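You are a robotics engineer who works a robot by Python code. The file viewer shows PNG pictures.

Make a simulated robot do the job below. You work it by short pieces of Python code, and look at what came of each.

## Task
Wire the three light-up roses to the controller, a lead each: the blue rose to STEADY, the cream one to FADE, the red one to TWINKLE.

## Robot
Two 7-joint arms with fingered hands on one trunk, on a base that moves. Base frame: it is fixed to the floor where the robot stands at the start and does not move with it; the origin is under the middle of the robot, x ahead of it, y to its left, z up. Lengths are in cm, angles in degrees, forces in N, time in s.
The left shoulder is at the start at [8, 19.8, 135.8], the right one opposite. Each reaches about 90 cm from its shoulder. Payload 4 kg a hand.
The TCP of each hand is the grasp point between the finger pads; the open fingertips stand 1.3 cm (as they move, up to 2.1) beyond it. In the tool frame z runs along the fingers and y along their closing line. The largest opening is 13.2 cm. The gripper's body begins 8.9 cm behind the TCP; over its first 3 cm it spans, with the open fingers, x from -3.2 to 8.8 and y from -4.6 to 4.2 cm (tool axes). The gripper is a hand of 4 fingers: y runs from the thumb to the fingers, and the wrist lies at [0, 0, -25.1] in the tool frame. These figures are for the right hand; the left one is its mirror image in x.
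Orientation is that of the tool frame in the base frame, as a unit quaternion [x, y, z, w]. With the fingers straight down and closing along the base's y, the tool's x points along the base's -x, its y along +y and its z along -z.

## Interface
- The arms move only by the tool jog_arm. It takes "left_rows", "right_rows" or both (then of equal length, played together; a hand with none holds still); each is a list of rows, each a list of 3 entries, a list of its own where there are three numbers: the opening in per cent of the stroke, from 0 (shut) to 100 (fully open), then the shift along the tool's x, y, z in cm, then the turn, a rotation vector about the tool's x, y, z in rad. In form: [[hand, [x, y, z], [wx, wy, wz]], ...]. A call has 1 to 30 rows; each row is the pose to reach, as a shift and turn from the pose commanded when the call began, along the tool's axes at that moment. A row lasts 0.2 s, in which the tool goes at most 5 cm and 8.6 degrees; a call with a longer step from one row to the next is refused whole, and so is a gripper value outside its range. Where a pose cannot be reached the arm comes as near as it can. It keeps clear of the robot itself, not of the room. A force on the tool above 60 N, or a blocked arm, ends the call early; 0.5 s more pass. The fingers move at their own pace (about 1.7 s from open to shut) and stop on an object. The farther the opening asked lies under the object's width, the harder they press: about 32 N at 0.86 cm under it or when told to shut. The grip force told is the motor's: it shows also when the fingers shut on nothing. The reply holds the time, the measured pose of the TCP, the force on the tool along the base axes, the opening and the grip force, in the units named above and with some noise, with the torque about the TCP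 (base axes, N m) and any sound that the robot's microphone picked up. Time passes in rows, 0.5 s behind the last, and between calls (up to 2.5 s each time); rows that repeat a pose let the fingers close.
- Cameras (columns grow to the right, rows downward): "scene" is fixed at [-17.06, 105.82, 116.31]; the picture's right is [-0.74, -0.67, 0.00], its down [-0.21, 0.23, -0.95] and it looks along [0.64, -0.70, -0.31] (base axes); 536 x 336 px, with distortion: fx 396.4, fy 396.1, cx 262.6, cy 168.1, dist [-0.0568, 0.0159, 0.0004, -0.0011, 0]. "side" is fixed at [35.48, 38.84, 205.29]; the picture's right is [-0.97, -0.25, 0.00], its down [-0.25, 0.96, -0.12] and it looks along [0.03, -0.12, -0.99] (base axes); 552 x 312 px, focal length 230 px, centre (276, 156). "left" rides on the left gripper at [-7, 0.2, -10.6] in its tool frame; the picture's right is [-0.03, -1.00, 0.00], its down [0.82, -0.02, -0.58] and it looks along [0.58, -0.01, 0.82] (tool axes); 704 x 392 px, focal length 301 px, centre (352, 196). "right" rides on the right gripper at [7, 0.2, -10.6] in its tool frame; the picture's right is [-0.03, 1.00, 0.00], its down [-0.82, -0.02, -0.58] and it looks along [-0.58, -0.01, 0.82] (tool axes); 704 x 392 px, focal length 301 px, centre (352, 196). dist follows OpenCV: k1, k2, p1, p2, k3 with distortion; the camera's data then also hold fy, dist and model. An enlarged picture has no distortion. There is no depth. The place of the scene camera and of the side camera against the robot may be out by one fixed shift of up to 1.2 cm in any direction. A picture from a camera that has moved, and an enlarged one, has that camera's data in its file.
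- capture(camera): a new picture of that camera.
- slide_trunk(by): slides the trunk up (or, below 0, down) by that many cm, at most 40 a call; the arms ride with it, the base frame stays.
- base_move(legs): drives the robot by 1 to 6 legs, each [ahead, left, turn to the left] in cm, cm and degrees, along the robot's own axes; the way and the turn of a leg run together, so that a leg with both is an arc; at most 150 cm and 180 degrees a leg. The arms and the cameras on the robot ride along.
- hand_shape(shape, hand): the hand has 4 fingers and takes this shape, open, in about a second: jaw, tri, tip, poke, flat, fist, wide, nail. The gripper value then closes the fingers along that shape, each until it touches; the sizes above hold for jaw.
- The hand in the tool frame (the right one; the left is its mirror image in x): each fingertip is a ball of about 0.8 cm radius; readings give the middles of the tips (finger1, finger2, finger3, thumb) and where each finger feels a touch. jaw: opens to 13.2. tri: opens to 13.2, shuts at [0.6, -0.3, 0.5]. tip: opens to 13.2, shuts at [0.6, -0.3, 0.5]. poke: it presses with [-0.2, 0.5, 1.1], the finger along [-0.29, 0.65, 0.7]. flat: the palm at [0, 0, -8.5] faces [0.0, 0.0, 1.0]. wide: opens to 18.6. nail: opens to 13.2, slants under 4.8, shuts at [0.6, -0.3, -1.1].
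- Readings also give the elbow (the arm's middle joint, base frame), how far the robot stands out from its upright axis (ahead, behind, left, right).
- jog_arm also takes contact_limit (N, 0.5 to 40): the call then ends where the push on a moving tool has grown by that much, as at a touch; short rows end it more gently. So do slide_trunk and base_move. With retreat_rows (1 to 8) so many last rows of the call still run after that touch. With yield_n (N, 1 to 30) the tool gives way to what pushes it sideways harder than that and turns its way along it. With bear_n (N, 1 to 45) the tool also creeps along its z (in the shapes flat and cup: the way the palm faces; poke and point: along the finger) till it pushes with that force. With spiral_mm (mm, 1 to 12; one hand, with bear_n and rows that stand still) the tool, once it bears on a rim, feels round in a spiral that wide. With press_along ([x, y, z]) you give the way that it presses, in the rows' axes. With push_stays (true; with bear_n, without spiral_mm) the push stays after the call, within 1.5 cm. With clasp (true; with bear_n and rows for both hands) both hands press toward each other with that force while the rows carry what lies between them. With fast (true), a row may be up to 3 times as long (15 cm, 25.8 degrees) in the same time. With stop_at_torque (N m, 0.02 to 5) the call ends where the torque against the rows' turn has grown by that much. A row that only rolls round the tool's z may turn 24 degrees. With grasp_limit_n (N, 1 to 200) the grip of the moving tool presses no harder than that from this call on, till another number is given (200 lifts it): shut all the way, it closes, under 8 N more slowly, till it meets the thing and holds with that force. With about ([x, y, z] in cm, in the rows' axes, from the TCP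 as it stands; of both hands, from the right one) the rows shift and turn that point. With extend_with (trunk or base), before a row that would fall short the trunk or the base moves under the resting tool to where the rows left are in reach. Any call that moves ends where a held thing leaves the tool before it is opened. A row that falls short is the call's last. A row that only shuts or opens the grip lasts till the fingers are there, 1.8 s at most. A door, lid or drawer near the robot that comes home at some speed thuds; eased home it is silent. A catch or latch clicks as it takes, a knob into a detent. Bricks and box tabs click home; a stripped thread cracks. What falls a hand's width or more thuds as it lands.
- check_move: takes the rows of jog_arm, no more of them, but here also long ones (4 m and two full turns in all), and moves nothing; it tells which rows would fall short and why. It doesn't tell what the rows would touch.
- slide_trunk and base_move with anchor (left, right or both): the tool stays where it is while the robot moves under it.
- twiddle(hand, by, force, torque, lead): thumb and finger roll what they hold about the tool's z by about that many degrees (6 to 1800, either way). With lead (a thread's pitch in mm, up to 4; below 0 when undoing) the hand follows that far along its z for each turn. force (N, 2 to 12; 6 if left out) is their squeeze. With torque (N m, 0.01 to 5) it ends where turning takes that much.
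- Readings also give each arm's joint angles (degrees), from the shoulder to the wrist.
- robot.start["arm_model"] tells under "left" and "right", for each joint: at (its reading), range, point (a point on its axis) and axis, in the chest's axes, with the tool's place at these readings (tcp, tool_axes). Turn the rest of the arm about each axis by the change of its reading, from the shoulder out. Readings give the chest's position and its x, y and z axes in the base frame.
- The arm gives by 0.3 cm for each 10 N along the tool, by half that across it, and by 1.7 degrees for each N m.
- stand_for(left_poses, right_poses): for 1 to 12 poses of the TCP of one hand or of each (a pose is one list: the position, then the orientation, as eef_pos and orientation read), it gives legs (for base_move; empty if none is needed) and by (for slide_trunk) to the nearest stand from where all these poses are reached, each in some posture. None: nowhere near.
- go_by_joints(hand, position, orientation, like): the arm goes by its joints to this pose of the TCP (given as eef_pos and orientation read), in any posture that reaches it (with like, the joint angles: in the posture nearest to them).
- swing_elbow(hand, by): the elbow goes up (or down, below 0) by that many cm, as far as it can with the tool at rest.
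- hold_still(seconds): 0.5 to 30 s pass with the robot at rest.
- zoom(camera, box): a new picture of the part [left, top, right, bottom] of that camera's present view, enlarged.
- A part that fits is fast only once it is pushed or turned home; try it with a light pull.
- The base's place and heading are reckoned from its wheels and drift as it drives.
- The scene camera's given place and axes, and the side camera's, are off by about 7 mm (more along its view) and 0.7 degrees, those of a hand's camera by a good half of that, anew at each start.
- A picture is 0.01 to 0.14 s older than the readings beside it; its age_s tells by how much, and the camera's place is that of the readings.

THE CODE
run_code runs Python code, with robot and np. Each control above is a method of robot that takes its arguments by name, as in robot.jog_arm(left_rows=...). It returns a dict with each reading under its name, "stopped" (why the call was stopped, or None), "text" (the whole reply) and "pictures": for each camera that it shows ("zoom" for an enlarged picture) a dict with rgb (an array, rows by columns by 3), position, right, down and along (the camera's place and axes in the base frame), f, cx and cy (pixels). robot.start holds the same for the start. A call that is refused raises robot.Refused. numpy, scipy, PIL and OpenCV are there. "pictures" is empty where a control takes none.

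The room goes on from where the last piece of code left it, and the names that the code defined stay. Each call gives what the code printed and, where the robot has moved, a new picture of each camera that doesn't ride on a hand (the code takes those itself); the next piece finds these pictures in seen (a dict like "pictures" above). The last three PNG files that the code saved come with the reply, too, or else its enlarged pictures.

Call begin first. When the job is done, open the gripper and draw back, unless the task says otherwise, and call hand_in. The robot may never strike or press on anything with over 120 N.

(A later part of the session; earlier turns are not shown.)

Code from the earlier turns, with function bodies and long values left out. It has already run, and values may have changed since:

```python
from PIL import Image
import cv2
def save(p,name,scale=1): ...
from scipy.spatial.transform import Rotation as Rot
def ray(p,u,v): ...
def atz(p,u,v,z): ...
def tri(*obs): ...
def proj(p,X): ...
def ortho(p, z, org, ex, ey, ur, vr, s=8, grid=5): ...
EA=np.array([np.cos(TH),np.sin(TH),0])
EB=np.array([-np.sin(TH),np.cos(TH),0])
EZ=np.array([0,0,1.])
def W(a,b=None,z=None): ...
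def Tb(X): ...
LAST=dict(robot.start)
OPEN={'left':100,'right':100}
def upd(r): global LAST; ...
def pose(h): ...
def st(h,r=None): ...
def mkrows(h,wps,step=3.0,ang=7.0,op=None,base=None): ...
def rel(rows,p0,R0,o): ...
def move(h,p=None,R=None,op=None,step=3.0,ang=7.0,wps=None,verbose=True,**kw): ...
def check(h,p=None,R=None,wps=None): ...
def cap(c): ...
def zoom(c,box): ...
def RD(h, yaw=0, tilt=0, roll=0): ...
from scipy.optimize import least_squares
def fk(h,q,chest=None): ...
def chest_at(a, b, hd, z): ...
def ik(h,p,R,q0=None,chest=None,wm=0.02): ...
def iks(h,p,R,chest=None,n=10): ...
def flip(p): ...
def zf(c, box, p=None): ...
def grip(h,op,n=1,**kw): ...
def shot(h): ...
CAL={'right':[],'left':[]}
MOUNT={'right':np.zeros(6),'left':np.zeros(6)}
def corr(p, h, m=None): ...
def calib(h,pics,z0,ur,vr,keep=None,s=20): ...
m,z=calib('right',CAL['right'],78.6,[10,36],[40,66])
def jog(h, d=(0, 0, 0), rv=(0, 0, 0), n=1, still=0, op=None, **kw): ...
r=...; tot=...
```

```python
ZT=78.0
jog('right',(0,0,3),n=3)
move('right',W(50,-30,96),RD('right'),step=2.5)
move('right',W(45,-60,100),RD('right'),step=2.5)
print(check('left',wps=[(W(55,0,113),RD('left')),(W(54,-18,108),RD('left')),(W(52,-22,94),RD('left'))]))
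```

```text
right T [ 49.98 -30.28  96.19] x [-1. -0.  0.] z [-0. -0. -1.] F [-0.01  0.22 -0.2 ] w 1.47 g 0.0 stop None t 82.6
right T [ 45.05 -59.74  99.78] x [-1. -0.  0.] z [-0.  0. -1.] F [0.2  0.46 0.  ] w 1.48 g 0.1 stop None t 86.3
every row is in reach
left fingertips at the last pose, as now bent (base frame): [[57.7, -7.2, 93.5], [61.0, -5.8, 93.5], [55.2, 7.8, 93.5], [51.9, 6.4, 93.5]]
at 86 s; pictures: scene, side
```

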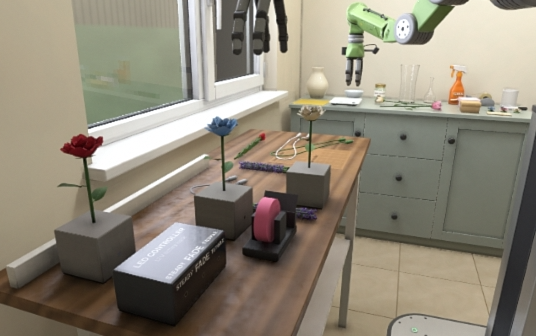

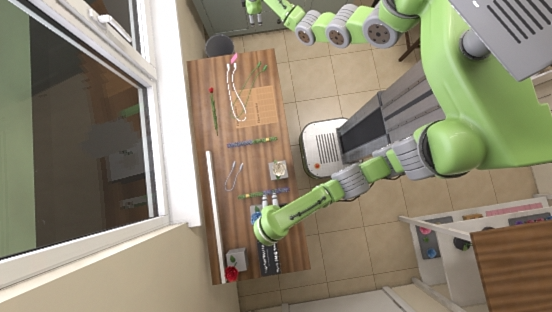

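```python
move('left',wps=[(W(56,15,113),RD('left')),(W(55,-10,112),RD('left')),(W(54,-20,104),RD('left'))],step=3)
for a,b,z,yaw,tilt in[(54,-23,97,0,0),(50,-24,91,0,0),(50,-30,93,30,0),(50,-18,93,-30,0),(48,-24,93,0,20),(54,-24,90,-60,-10),(54,-24,90,40,-10)]:
    move('left',W(a,b,z),RD('left',yaw,tilt),step=2.5,ang=6,verbose=False)
    CAL['left'].append(shot('left'));st('left');print(LAST['left_joint angles'])
import inspect
src=None
def calib2(h,pics,z,ur,vr,s=20):
    m=MOUNT[h].copy()
    ps=[corr(p,h,m) for p in pics]
    ims=[cv2.cvtColor(ortho(p,z,[0,0],-EB,EA,ur,vr,s=s,grid=0),cv2.COLOR_RGB2GRAY) for p in ps]
    sift=cv2.SIFT_create(contrastThreshold=0.015);feats=[]
    for p,im in zip(ps,ims):
        mask=cv2.erode((im>85).astype(np.uint8),np.ones((5,5)))
        mask=np.maximum(mask,cv2.morphologyEx(mask,cv2.MORPH_CLOSE,np.ones((21,21))))
        feats.append(sift.detectAndCompute(im,mask))
    obs=[]
    def px(i,pt): return proj(ps[i],W(vr[1]-pt[1]/s,-(ur[0]+pt[0]/s),z))
    for i in range(len(ps)):
        for j in range(i):
            for a,b in cv2.BFMatcher().knnMatch(feats[i][1],feats[j][1],k=2):
                A=np.array(feats[i][0][a.queryIdx].pt);B=np.array(feats[j][0][a.trainIdx].pt)
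                if a.distance<0.7*b.distance and np.linalg.norm(A-B)<1.2*s: obs.append((i,j,*px(i,A),*px(j,B)))
    obs=np.array(obs)
    def res(x):
        cs=[corr(p,h,x[:6]) for p in pics];out=np.zeros((len(obs),2,2))
        for k in(0,1):
            for i,c in enumerate(cs):
                sel=obs[:,k]==i
                d=c['along']+((obs[sel,2+2*k]-c['cx'])/c['f'])[:,None]*c['right']+((obs[sel,3+2*k]-c['cy'])/c['f'])[:,None]*c['down']
                out[sel,k]=(c['position']+d*((z-c['position'][2])/d[:,2])[:,None])[:,:2]
        return np.r_[(out[:,0]-out[:,1]).ravel(),x[:3]*0.3,x[3:6]*15]
    sol=least_squares(res,m,loss='soft_l1',f_scale=0.08);m=sol.x
    print(h,len(obs),'matches; med err',np.median(np.abs(res(m))),'before',np.median(np.abs(res(np.zeros(6)))),'m',m[:3],np.degrees(m[3:]))
    return m
for h in('right','left'):
    MOUNT[h]=calib2(h,CAL[h],78.02,[10,36],[40,66]);MOUNT[h]=calib2(h,CAL[h],78.02,[10,36],[40,66])
Image.fromarray(np.hstack([ortho(corr(CAL[h][i],h),78.02,[0,0],-EB,EA,[10,36],[40,70],s=14,grid=5) for h in('right','left') for i in(1,3)])).save('a.png')
```

```text
left T [ 54.16 -19.85 103.99] x [ 1. -0.  0.] z [ 0.  0. -1.] F [0.22 0.01 0.4 ] w 13.18 g 0.1 stop None t 91.6
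short by 1.644129026391888 es: [46.6, 40.6, -3.4, 70.6, 52.2, -137.8, -84.7]
right_elbow: [37.06, -24.9, 119.18]
left joints allow a turn about the tool's z of: [150.0, -190.0]
trunk travel left (down, up): [-84.3, -0.3]
robot x, y, heading: [-0.15, 0.25, 22.8]
stands out: [59.8, 27.5, 29.0, 65.2]
chest position: [0.45, -0.25, 143.16]
chest axes: [[0.9215, 0.3884, -0.0028], [-0.3884, 0.9215, 0.0025], [0.0035, -0.0012, 1.0]]
left T [ 53.91 -22.42  98.53] x [ 1. -0.  0.] z [ 0.  0. -1.] F [ 0.63 -0.81 -0.1 ] w 13.18 g 0.1 stop None t 93.6
[-42.2, 71.0, -8.0, 16.1, 28.3, -94.4, -19.2]
short by 6.517319660469683 es: [46.6, 40.6, -3.3, 70.7, 52.4, -138.1, -84.4]
right_elbow: [37.06, -24.9, 119.18]
left joints allow a turn about the tool's z of: [150.0, -190.0]
trunk travel left (down, up): [-84.3, -0.3]
robot x, y, heading: [-0.15, 0.25, 22.8]
stands out: [58.6, 27.5, 29.0, 65.3]
chest position: [0.45, -0.31, 143.13]
chest axes: [[0.9215, 0.3884, -0.0027], [-0.3884, 0.9215, 0.0027], [0.0036, -0.0015, 1.0]]
left T [ 52.81 -22.78  96.77] x [ 1. -0.  0.] z [ 0.  0. -1.] F [0.17 0.14 1.2 ] w 13.18 g 0.1 stop None t 94.9
[-43.1, 68.9, -8.1, 17.3, 27.8, -93.0, -18.9]
short by 8.51611223026082 es: [46.6, 40.7, -3.5, 70.6, 51.9, -137.4, -85.0]
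right_elbow: [36.78, -24.8, 119.34]
left joints allow a turn about the tool's z of: [150.0, -190.0]
trunk travel left (down, up): [-84.3, -0.3]
robot x, y, heading: [-0.15, 0.25, 22.8]
stands out: [58.3, 27.5, 29.0, 65.2]
chest position: [0.53, -0.15, 143.18]
chest axes: [[0.9215, 0.3884, -0.0029], [-0.3884, 0.9215, 0.0026], [0.0037, -0.0012, 1.0]]
left T [ 52.72 -22.81  96.67] x [1.   0.02 0.01] z [ 0.01  0.   -1.  ] F [ 0.67  0.04 -0.3 ] w 13.18 g 0.1 stop None t 96.4
[-43.5, 70.8, -8.2, 12.8, 26.0, -89.2, -19.0]
left T [ 49.96 -17.68  92.86] x [ 0.87 -0.5   0.  ] z [ 0. -0. -1.] F [ 0.21 -0.53  0.3 ] w 13.18 g 0.1 stop None t 98.6
[-41.6, 38.2, 7.5, 46.3, 36.3, -111.6, -41.8]
left T [ 47.89 -24.07  93.16] x [ 0.94 -0.    0.34] z [ 0.34 -0.   -0.94] F [-0.12  0.49  0.8 ] w 13.18 g 0.0 stop None t 101.6
[-54.2, 31.8, 9.2, 52.8, 14.0, -98.5, -4.8]
short by 3.44460765715082 les: [46.6, 40.6, -3.4, 70.7, 52.1, -137.7, -84.8]
right_elbow: [37.02, -24.73, 119.0]
left joints allow a turn about the tool's z of: [120.0, -220.0]
trunk travel left (down, up): [-84.0, 0.0]
robot x, y, heading: [-0.16, 0.25, 22.8]
stands out: [57.5, 27.5, 29.0, 65.2]
chest position: [0.56, -0.18, 142.99]
chest axes: [[0.9215, 0.3884, -0.0023], [-0.3884, 0.9215, 0.0024], [0.0031, -0.0013, 1.0]]
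left T [ 50.94 -24.15  91.5 ] x [ 0.86 -0.5   0.09] z [ 0.12  0.02 -0.99] F [-0.71 -0.13  0.7 ] w 13.18 g 0.0 stop None t 104.1
[-47.6, 64.6, -7.9, 15.4, 17.1, -80.8, -46.6]
short by 3.45079408268069 les: [46.6, 40.6, -3.4, 70.7, 52.1, -137.7, -84.8]
right_elbow: [37.02, -24.73, 119.0]
left joints allow a turn about the tool's z of: [120.0, -210.0]
trunk travel left (down, up): [-84.0, 0.0]
robot x, y, heading: [-0.15, 0.25, 22.8]
stands out: [57.4, 27.5, 29.0, 65.2]
chest position: [0.47, -0.23, 143.02]
chest axes: [[0.9215, 0.3884, -0.0027], [-0.3884, 0.9215, 0.0027], [0.0036, -0.0015, 1.0]]
left T [ 50.99 -24.04  91.69] x [ 0.87 -0.48  0.09] z [ 0.11  0.02 -0.99] F [-0.2  -0.46 -0.6 ] w 13.18 g 0.0 stop None t 105.2
[-47.6, 64.8, -8.5, 15.9, 17.1, -81.0, -45.6]
right 3139 matches; med err 0.05417407154599374 before 0.14528782491145975 m [-0.06 -0.08  0.55] [-0.19 -0.48 -0.18]
right 3019 matches; med err 0.053753497374967374 before 0.14484820614581928 m [-0.07 -0.09  0.53] [-0.19 -0.47 -0.19]
left 3641 matches; med err 0.05947086725625694 before 0.11371719750235232 m [0.26 0.33 0.9 ] [ 0.62 -0.78 -0.06]
left 3738 matches; med err 0.05969824813161129 before 0.11417629220909475 m [0.31 0.31 0.87] [ 0.59 -0.82 -0.06]
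at 105 s; pictures: scene, side, a.png
```

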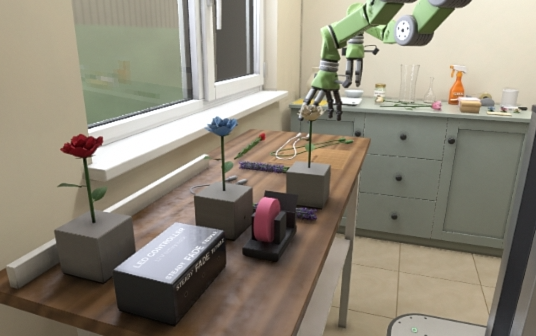

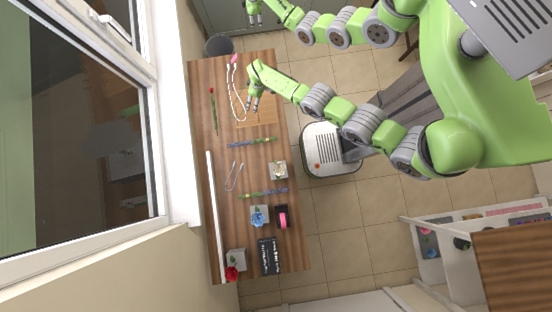

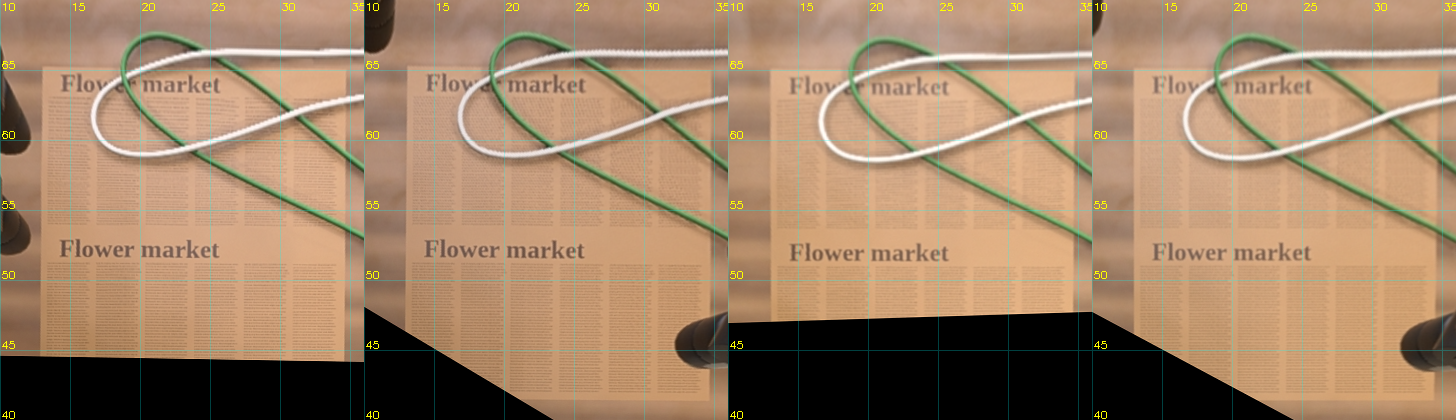

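```python
def shot(h,wait=0.5):
    if wait: upd(robot.hold_still(seconds=wait))
    p=corr(flip(cap(h)),h);p['tcp']=pose(h);return p
def zshot(h,box):
    p=corr(zf(h,box),h);p['tcp']=pose(h);return p
def zat(h,X,half=40,ref=None):
    # zoom about a base-frame point
    ref=ref or corr(flip(cap(h)),h)
    u,v=proj(ref,X);hw=half*704/392
    u=np.clip(u,hw,703-hw);v=np.clip(v,half,391-half)
    return zshot(h,[u-hw,v-half,u+hw,v+half])
p,R=pose('left')
move('left',p+[0,0,8],R,step=2)
move('left',wps=[(W(54,-12,111),RD('left')),(W(56,15,113),RD('left')),(W(50,45,113),RD('left'))],step=3)
print(LAST['left_joint angles'])
move('left',wps=[(W(38,57,106),RD('left',0,10)),(W(38,57,92),RD('left',0,10))],step=2.5)
print(LAST['left_joint angles'],Tb(LAST['left_elbow']))
A1=shot('left');save(A1,'a.png',1.5)
```

```text
left T [ 50.67 -23.82  99.7 ] x [ 0.87 -0.48  0.09] z [ 0.12  0.02 -0.99] F [-0.28  0.12  0.1 ] w 13.18 g 0.0 stop None t 106.5
left T [ 50.02  45.09 112.8 ] x [ 1. -0. -0.] z [-0. -0. -1.] F [-0.04 -0.09 -0.1 ] w 13.18 g 0.0 stop None t 113.0
[31.8, 7.8, 81.2, 23.0, 59.0, -146.3, -62.7]
left T [37.63 56.94 92.2 ] x [0.99 0.   0.17] z [ 0.17 -0.   -0.99] F [ 0.11  0.5  -0.6 ] w 13.18 g 0.1 stop None t 116.4
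[56.3, -2.6, 51.3, 46.0, 43.0, -108.4, -110.9] [ 16.53  31.58 118.13]
at 117 s; pictures: scene, side, a.png
```

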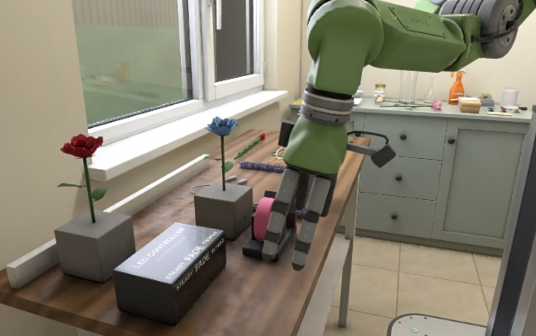

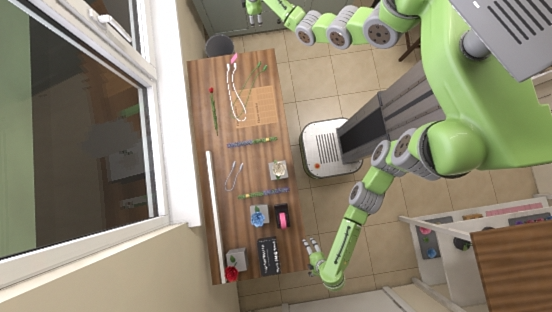

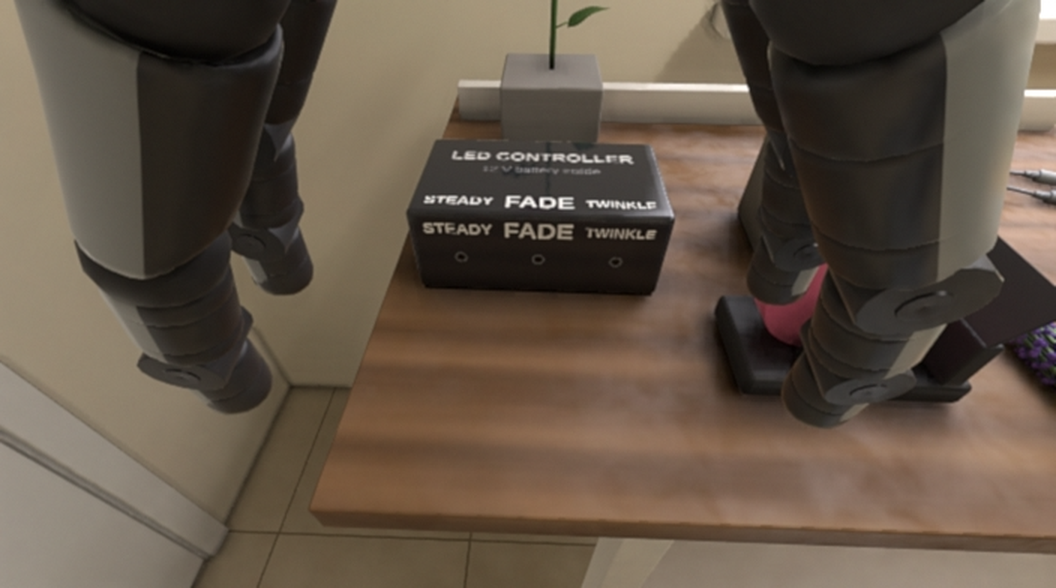

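```python
A1z=zshot('left',[265,85,465,205]);save(A1z,'a.png',1.5)
move('left',W(45,60,94),RD('left',0,0),step=2)
A2=shot('left');A2z=zat('left',W(52,57,82),60);save(A2z,'b.png',1.5)
move('left',W(54,57,96),RD('left',0,0),step=2)
A3=shot('left');A3z=zat('left',W(68,57,82),60);save(A3z,'c.png',1.5)
```

```text
left T [45.   59.91 93.93] x [ 1. -0.  0.] z [ 0.  0. -1.] F [ 0.09 -0.04 -0.1 ] w 13.18 g 0.0 stop None t 118.5
left T [54.26 57.   95.71] x [ 1. -0.  0.] z [ 0.  0. -1.] F [-0.26  0.66  0.5 ] w 13.18 g 0.1 stop None t 120.6
at 121 s; pictures: scene, side, a.png, b.png, c.png
```

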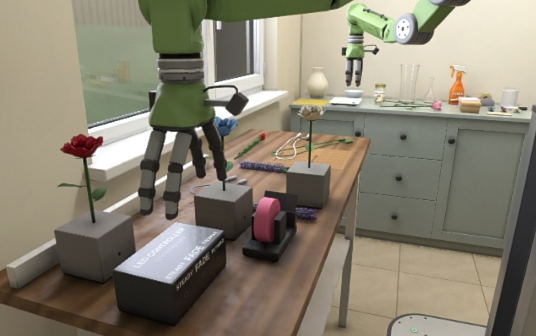

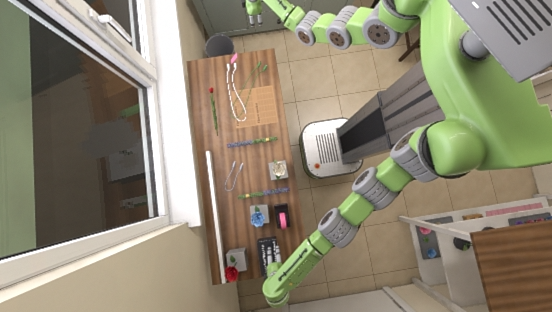

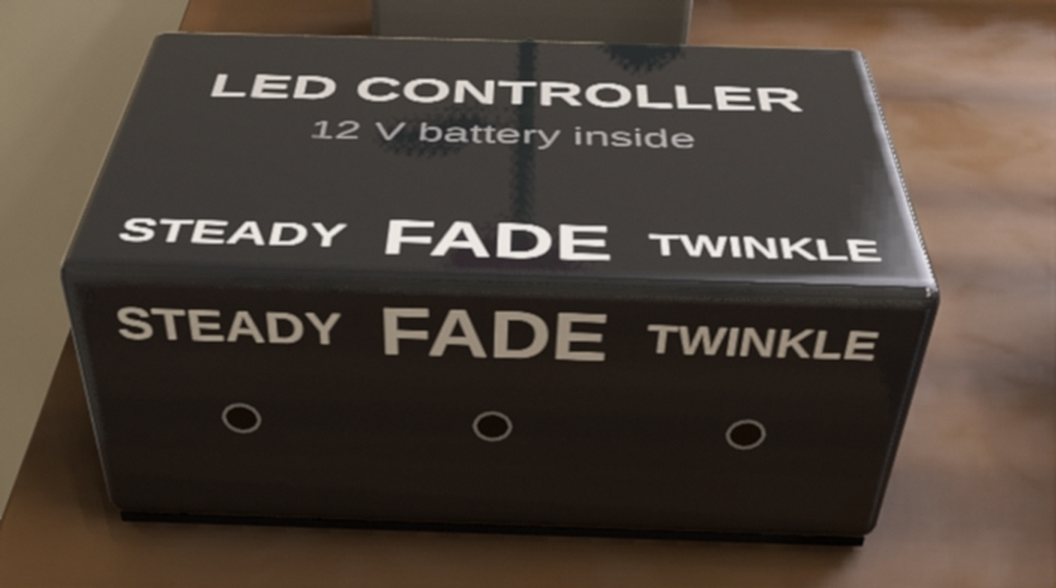

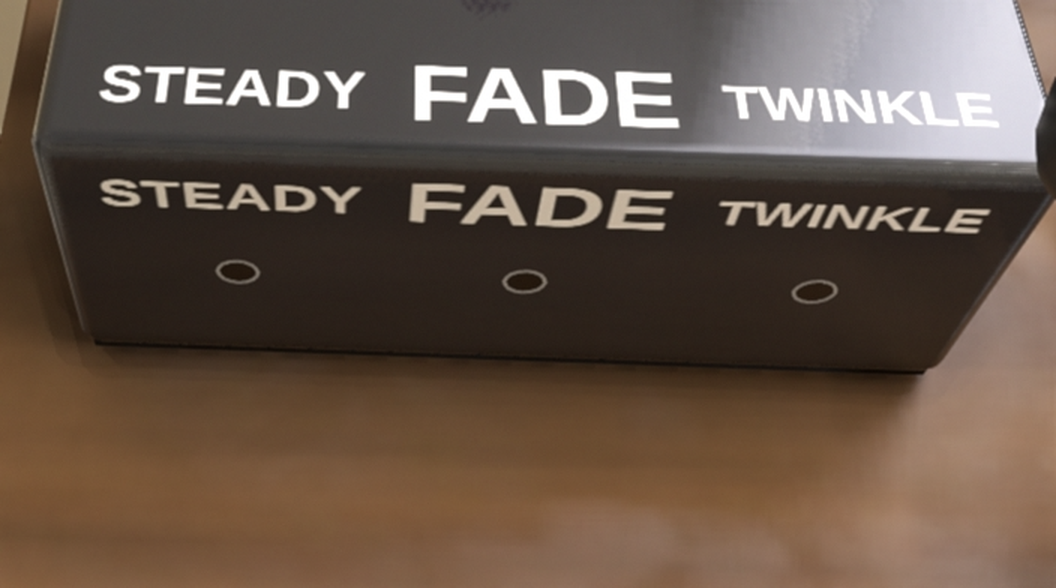

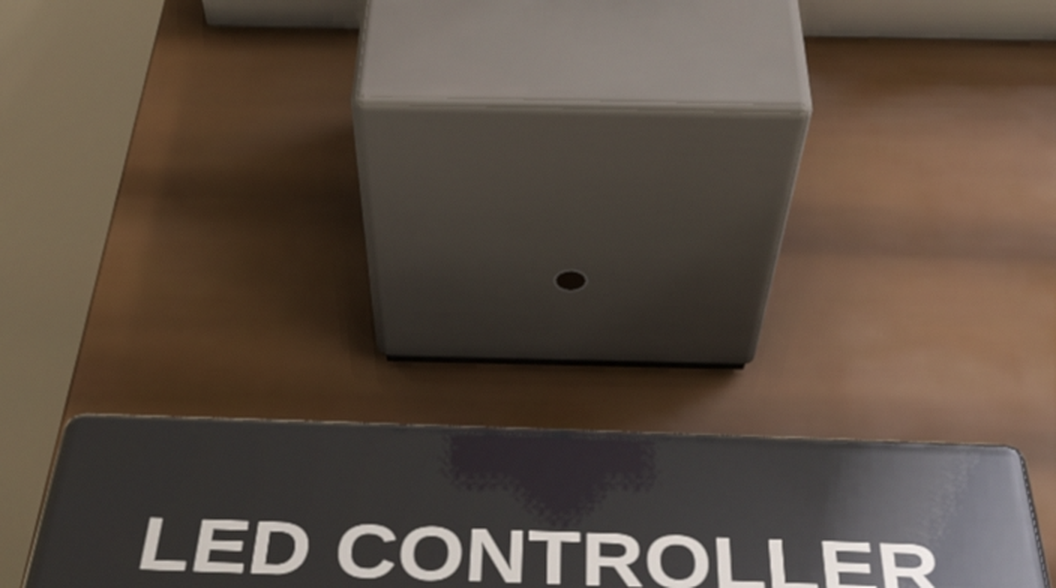

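```python
def T3(*obs,k=1.5):
    X,e=tri(*[(p,(u+.5)/k-.5,(v+.5)/k-.5) for p,u,v in obs]);return Tb(X),e
def Z3(p,u,v,z,k=1.5): return Tb(atz(p,(u+.5)/k-.5,(v+.5)/k-.5,z))
def A3_(p,u,v,a,k=1.5):
    o,d=ray(p,(u+.5)/k-.5,(v+.5)/k-.5);o=Tb(o);d=Tb(d);return o+d*(a-o[0])/d[0]
print('steady',T3((A1z,241,418),(A2z,238,271)))
print('fade',T3((A1z,492,426),(A2z,524,281)))
print('twinkle',T3((A1z,745,434),(A2z,814,292)))
print('ctrl foot',Z3(A1z,122,520,78),Z3(A1z,863,546,78),Z3(A2z,96,344,78),Z3(A2z,925,374,78))
print('F of fade top',T3((A1z,385,257),(A2z,416,122)))
print('ctrl back',T3((A1z,863,50),(A3z,1020,448)),T3((A1z,160,33),(A3z,70,416)))
print('red foot',Z3(A3z,387,361,78),Z3(A3z,744,369,78))
a=Z3(A3z,570,365,78)[0]-0.2
print('red jack',A3_(A3z,570,280,a),A3_(A3z,357,102,a),A3_(A3z,810,112,a),A3_(A3z,556,280,a),A3_(A3z,585,280,a))
move('left',wps=[(W(44,55,100),RD('left')),(W(40,38,101),RD('left',0,0))],step=2.5)
print(Tb(LAST['left_elbow']))
A4=shot('left');save(A4,'a.png',1.5);A4z=zat('left',W(50,37,82),70);save(A4z,'b.png',1.5)
```

```text
steady (array([53.2 , 62.07, 80.67]), array([0.07, 0.07]))
fade (array([53.18, 56.78, 80.59]), array([0.09, 0.09]))
twinkle (array([53.11, 51.49, 80.55]), array([0.09, 0.09]))
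ctrl foot [52.81 64.9  78.  ] [52.5  48.58 78.  ] [53.09 65.13 78.  ] [52.85 48.84 78.  ]
F of fade top (array([53.93, 58.92, 84.25]), array([0.06, 0.06]))
ctrl back (array([62.43, 48.29, 84.55]), array([0.07, 0.07])) (array([62.54, 64.89, 84.74]), array([0.06, 0.06]))
red foot [69.27 60.34 78.  ] [69.23 51.86 78.  ]
red jack [69.05 56.07 81.25] [69.05 60.31 86.27] [69.05 51.63 86.17] [69.05 56.38 81.24] [69.05 55.74 81.26]
left T [ 39.8   37.84 101.17] x [ 1.    0.01 -0.  ] z [-0. -0. -1.] F [-0.29  0.34 -0.2 ] w 13.18 g 0.0 stop None t 124.5
[ 13.35  22.74 121.5 ]
at 125 s; pictures: scene, side, a.png, b.png
```

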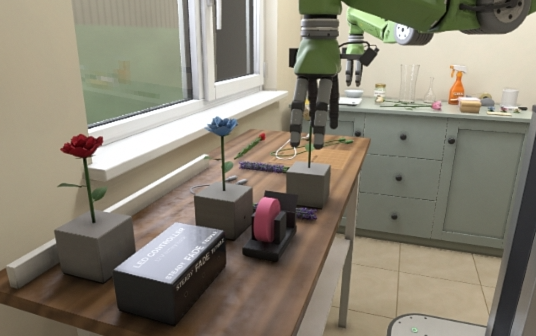

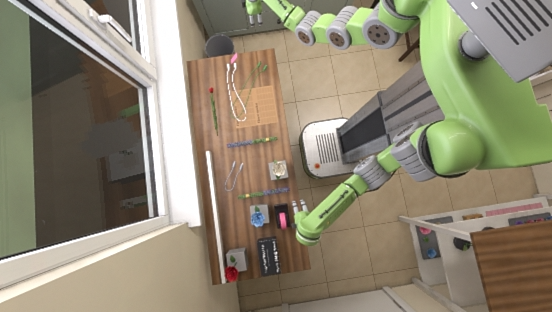

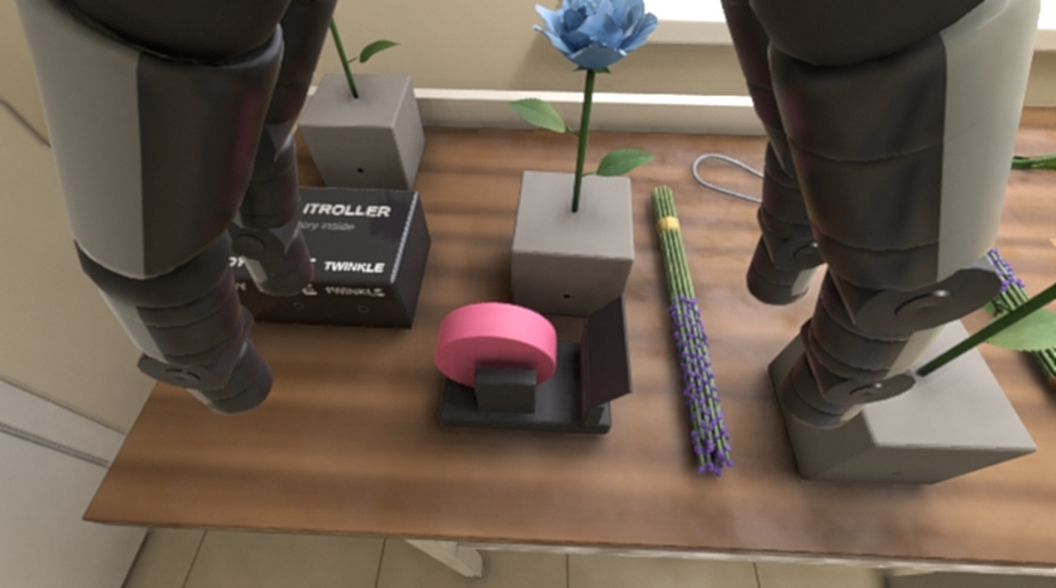

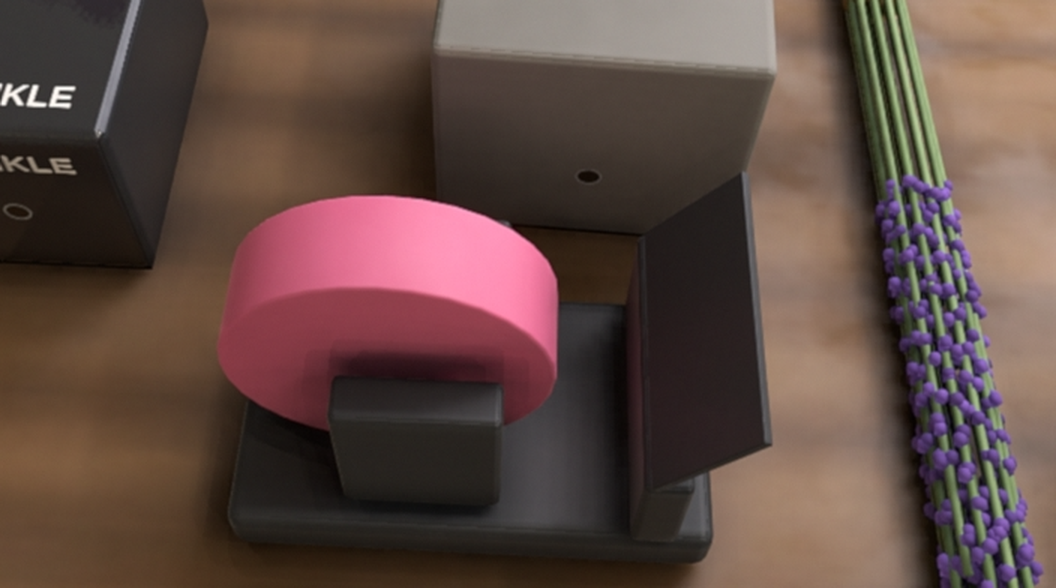

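```python
move('left',W(33,52,98),RD('left'),op=12,step=2.5)
move('left',W(33,52,90),RD('left'),step=2.5)
upd(robot.hold_still(seconds=0.5))
p,R=pose('left')
Sx=cap('scene');u,v=proj(Sx,p+[0,0,13]);print(u,v)
Zs=zoom('scene',[max(0,u-110),max(0,v-135),min(535,u+110),min(335,v+135)])
def orthoP(p,O,ex,ey,ur,vr,s,grid):
    q=dict(p);q['position']=p['position']-np.array([0,0,O[2]])
    return ortho(q,0,O[:2],ex,ey,ur,vr,s=s,grid=grid)
im1=orthoP(Sx,p,-EA,EZ,[-12,14],[-3,32],24,2)
move('left',W(33,52,90),RD('left',-90),step=2.5)
upd(robot.hold_still(seconds=0.5));Sy=cap('scene');p,R=pose('left')
im2=orthoP(Sy,p,-EA,EZ,[-12,12],[-3,32],24,2)
Image.fromarray(np.hstack([im1,im2])).save('a.png')
u,v=proj(Sy,p+[0,0,3]);Zs=zoom('scene',[u-70,v-45,u+70,v+45])
Image.fromarray(orthoP(Zs,p,-EA,EZ,[-9,9],[-3,9],55,1)).save('b.png')
print(LAST['left_fingertips'],LAST['left_joint angles'])
```

```text
left T [33.26 51.96 97.94] x [ 1.   -0.   -0.01] z [-0.01  0.   -1.  ] F [ 0.05 -0.13 -0.2 ] w 1.63 g 0.2 stop None t 127.6
left T [33.13 52.18 90.12] x [ 1. -0.  0.] z [ 0. -0. -1.] F [ 0.3  -0.56 -0.4 ] w 1.65 g 0.0 stop None t 128.8
339.75171930645047 143.71897351466575
left T [33.01 51.88 90.07] x [ 0.18 -0.98  0.  ] z [-0. -0. -1.] F [ 1.25  0.12 -0.7 ] w 1.65 g 0.1 stop None t 132.4
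[[-1.79, 1.66, 0.42], [1.78, 1.6, 0.57], [1.87, -1.59, 0.49], [-1.87, -1.6, 0.53]] [52.9, 3.0, 18.6, 83.8, 49.5, -133.6, -172.9]
at 133 s; pictures: scene, side, a.png, b.png
```

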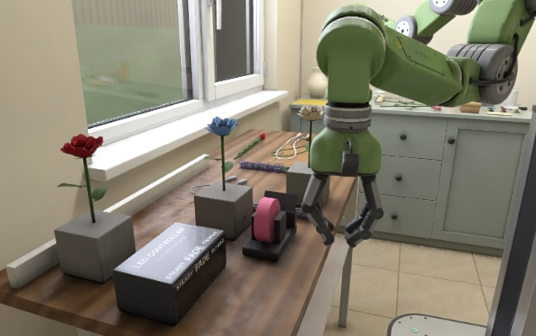

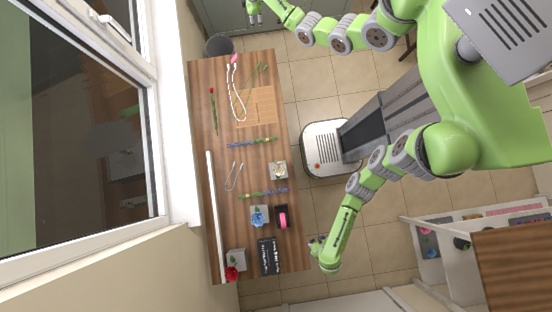

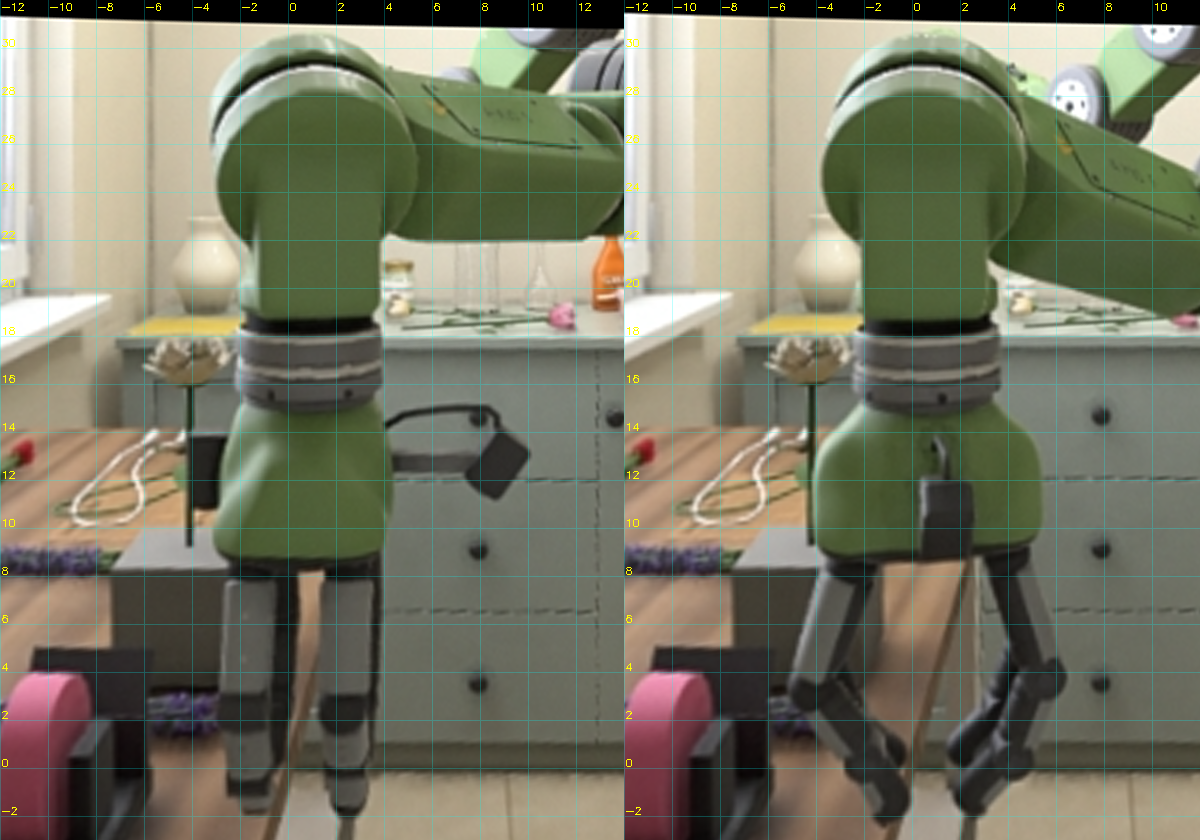

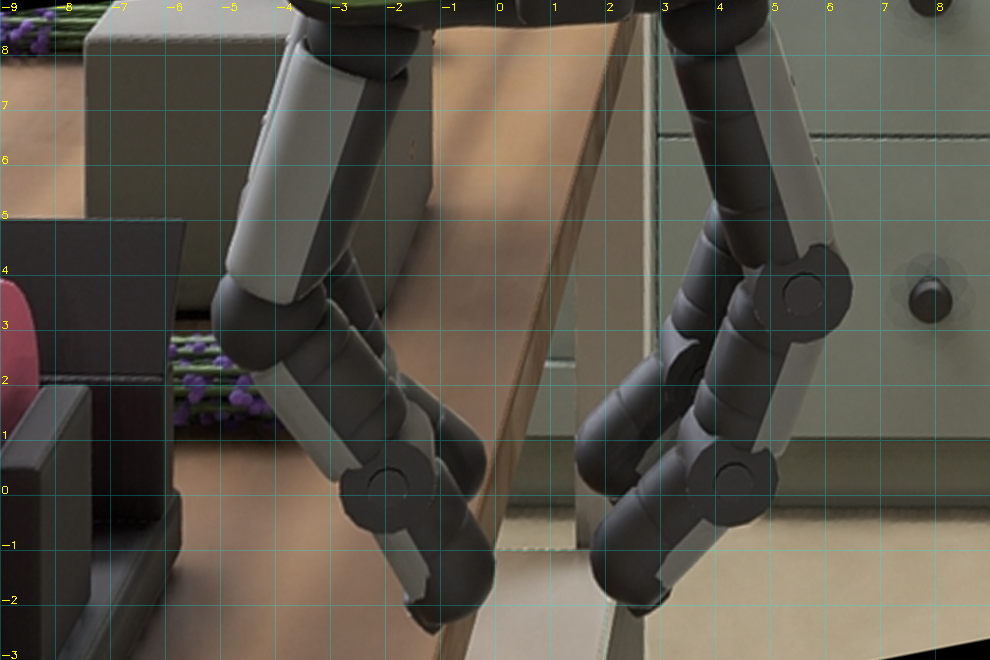

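```python
move('left',W(35,48,99),RD('left',0),op=70,step=2.5)
move('left',W(44,40,99),RD('left',90),step=2.5)
D1=shot('left');save(D1,'a.png',1.5)
D1z=zat('left',W(47.3,39,82),75);save(D1z,'b.png',1.5)
print(LAST['left_joint angles'])
```

```text
left T [34.83 48.15 99.13] x [ 1.  0. -0.] z [-0.  0. -1.] F [0.93 0.14 0.6 ] w 9.12 g 0.1 stop None t 135.7
left T [44.18 39.7  98.89] x [-0.  1.  0.] z [ 0.  0. -1.] F [-0.93 -0.14  0.1 ] w 9.12 g 0.3 stop None t 139.1
[29.9, -17.9, 73.5, 50.4, 49.8, -133.8, 20.0]
at 140 s; pictures: scene, side, a.png, b.png
```

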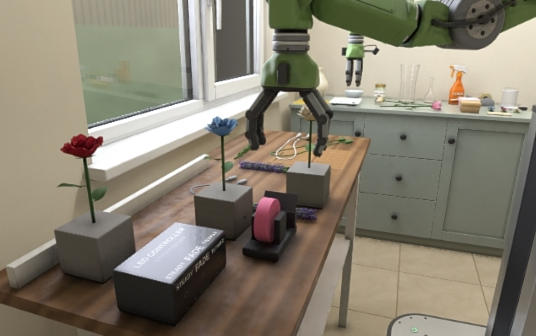

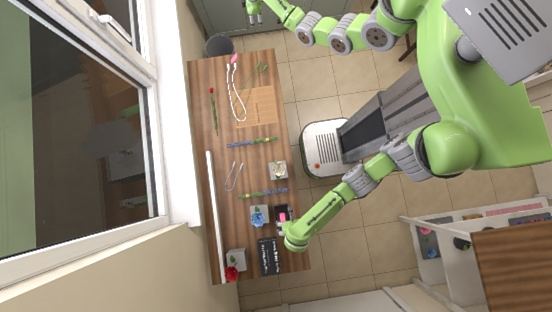

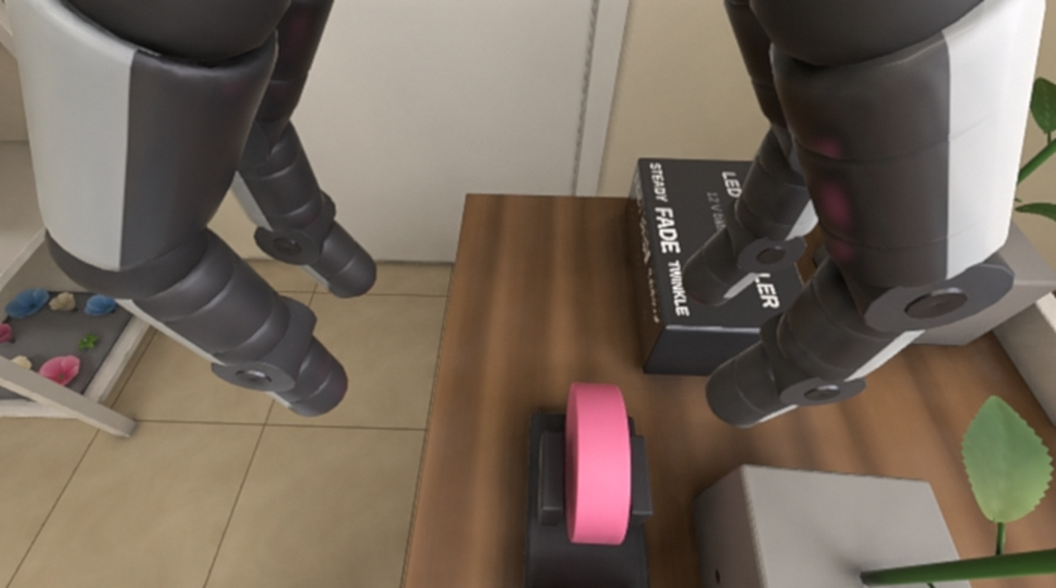

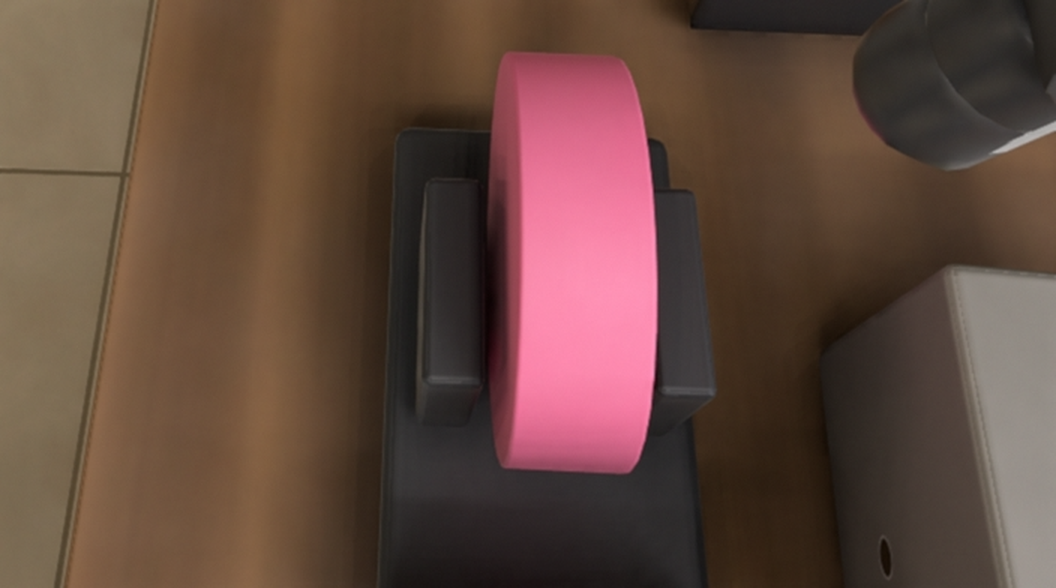

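```python
print('cheek front-left',T3((D1z,427,181),(A4z,331,393)))
print('cheek front-right',T3((D1z,423,383),(A4z,502,399)))
print('base front-left top',T3((D1z,397,131),(A4z,230,515)))
print('blue jack',T3((D1z,885,556),(A4z,588,176)))
print('blue top corner',T3((D1z,950,267),(A4z,435,50)))
zc=T3((D1z,423,383),(A4z,502,399))[0][2]
print('cheek back',Z3(D1z,693,191,zc),Z3(D1z,715,395,zc))
print('base',Z3(A4z,235,541,78),Z3(A4z,705,563,78),Z3(D1z,665,143,79.6))
print('roll top',Z3(D1z,590,270,88),Z3(A4z,390,240,88))
print('cream',Z3(A4,803,479,78),Z3(A4,930,483,78))
```

```text
cheek front-left (array([45.14, 41.12, 85.58]), array([0.16, 0.16]))
cheek front-right (array([45.1 , 37.41, 85.7 ]), array([0.14, 0.14]))
base front-left top (array([44.45, 44.23, 79.89]), array([0.1, 0.1]))
blue jack (array([54.25, 35.28, 81.4 ]), array([0.05, 0.05]))
blue top corner (array([54.8 , 39.54, 86.02]), array([0.04, 0.04]))
cheek back [50.27 40.88 85.7 ] [50.23 37.25 85.7 ]
base [44.49 44.51 78.  ] [44.39 32.15 78.  ] [51.19 44.14 79.6 ]
roll top [47.81 38.7  88.  ] [47.68 40.03 88.  ]
cream [41.76 18.95 78.  ] [41.84 10.41 78.  ]
at 140 s; pictures: none, as the robot has not moved
```

```python
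DISP0=np.array([47.65,39.2])
move('left',W(47.5,39.1,93),RD('left',90),op=51,step=1.5)
r=move('left',W(47.5,39.1,84.7),RD('left',90),step=0.5,contact_limit=5)
D2=shot('left');save(D2,'a.png',1.5)
print(r['text'][:600])
```

```text
left T [47.5  39.33 93.08] x [-0.  1. -0.] z [-0. -0. -1.] F [-0.84 -0.18 -0.8 ] w 6.7 g 0.0 stop None t 141.2
left T [47.37 38.97 84.68] x [-0.  1. -0.] z [-0. -0. -1.] F [-0.16 -0.37  1.  ] w 6.71 g 0.1 stop None t 145.2
t: 145.2
left_eef_pos: [28.19, 54.48, 84.68]
left_orientation: [0.55, 0.835, -0.002, 0.0]
left_wrist_force: [0.0, -0.4, 1.0]
left_ft_torque: [0.0, 0.01, 0.02]
left_width: 6.71
left_gripper_force: 0.1
left_shape: jaw
left_fingertips: [[-1.77, 4.13, 0.45], [1.91, 4.17, 0.43], [1.84, -4.14, 0.43], [-1.75, -4.2, 0.46]]
left_joint angles: [26.8, -2.8, 46.8, 42.6, 33.1, -104.7, 6.5]
left_elbow: [8.52, 31.64, 115.51]
right_eef_pos: [64.78, -37.18, 99.51]
right_orientation: [-0.202, 0.979, -0.002, -0.002]
right_wrist_force: [0.3, 0.2, 0.1]
right_ft_torque: [0.02, 0.03, 0.0]
right_width: 1.48
right_gri
at 146 s; pictures: scene, side, a.png
```

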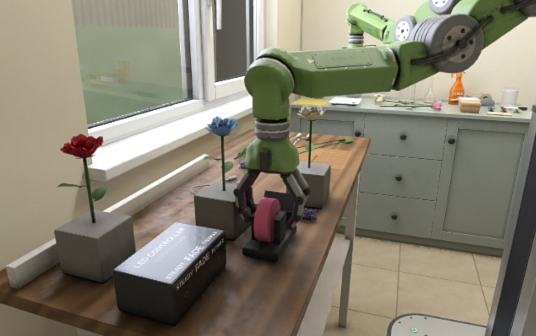

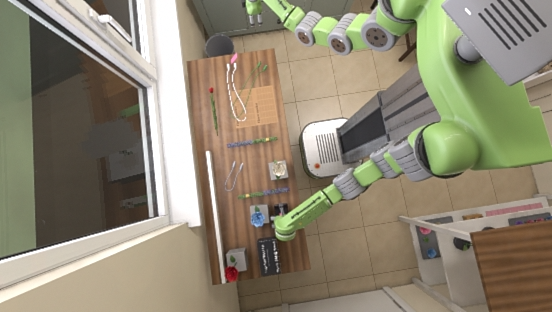

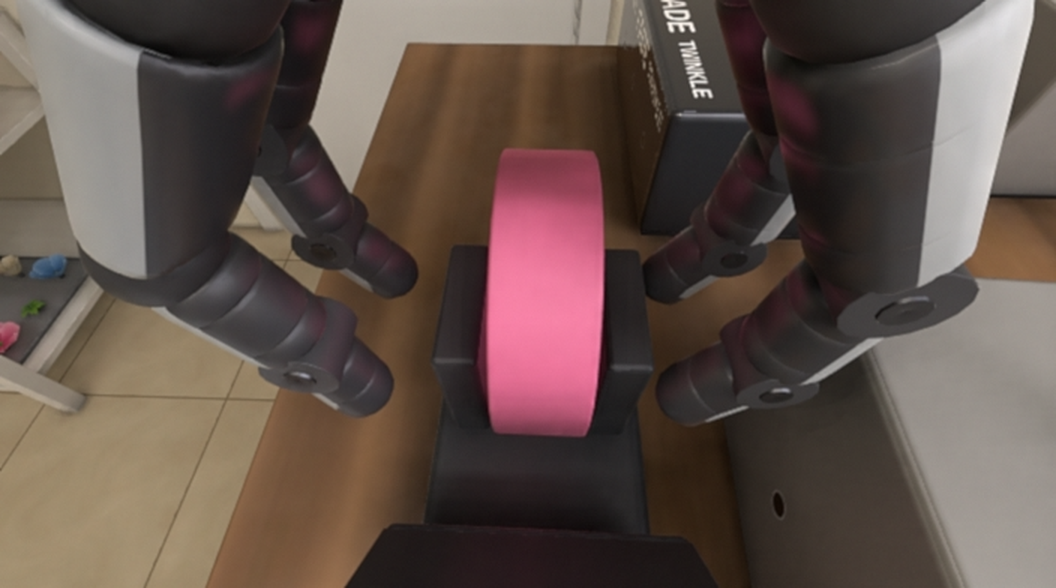

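```python
p,R=D2['tcp']
for uv in[(434,360),(452,246),(652,368),(640,252)]: print(Z3(D2,*uv,85.7))
print('tcp',Tb(p))
for t in LAST['left_fingertips']: print(t,proj(D2,p+R@np.array(t))*1.5)
```

```text
[45.62 36.84 85.7 ]
[45.58 40.1  85.7 ]
[50.26 36.77 85.7 ]
[50.37 39.99 85.7 ]
tcp [47.38 38.96 84.68]
[-1.77, 4.13, 0.45] [688.76 380.76]
[1.91, 4.17, 0.43] [667.82 262.79]
[1.84, -4.14, 0.43] [382.61 259.47]
[-1.75, -4.2, 0.46] [348.73 371.53]
at 146 s; pictures: none, as the robot has not moved
```

```python
def circ(im,p,X,r,col,k=1.5):
    d=X-p['position'];L=np.linalg.norm(d);d=d/L
    e1=np.cross(d,[0.3,0.5,0.8]);e1/=np.linalg.norm(e1);e2=np.cross(d,e1)
    rr=r*L/np.sqrt(L*L-r*r)
    pts=np.array([(proj(p,X+rr*(np.cos(t)*e1+np.sin(t)*e2))+.5)*k-.5 for t in np.linspace(0,2*np.pi,50)])
    cv2.polylines(im,[np.round(pts*8).astype(np.int32)],True,col,1,cv2.LINE_AA,3)
def big(p,k=1.5,gam=1.0):
    im=cv2.resize(np.ascontiguousarray(p['rgb']).astype(np.uint8),None,fx=k,fy=k,interpolation=cv2.INTER_CUBIC)
    return (255*(im/255.)**gam).astype(np.uint8)
def tipsview(h,box,ms):
    raw=zf(h,box);im=big(raw,1.5,0.6);p,R=pose(h)
    for m,col in ms:
        c=corr(raw,h,m)
        for t in LAST[h+'_fingertips']: circ(im,c,p+R@np.array(t),0.8,col)
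    return raw,im
upd(robot.hold_still(seconds=0.5))
rawL,im=tipsview('left',[200,140,520,318],[(np.zeros(6),(255,255,0)),(MOUNT['left'],(0,255,255))]);Image.fromarray(im).save('a.png')
rawL['tcp']=pose('left');rawL['tips']=LAST['left_fingertips']
rawR,im=tipsview('right',[230,140,500,290],[(np.zeros(6),(255,255,0)),(MOUNT['right'],(0,255,255))]);Image.fromarray(im).save('b.png')
rawR['tcp']=pose('right');rawR['tips']=LAST['right_fingertips']
```

```text
at 146 s; pictures: scene, side, a.png, b.png
```

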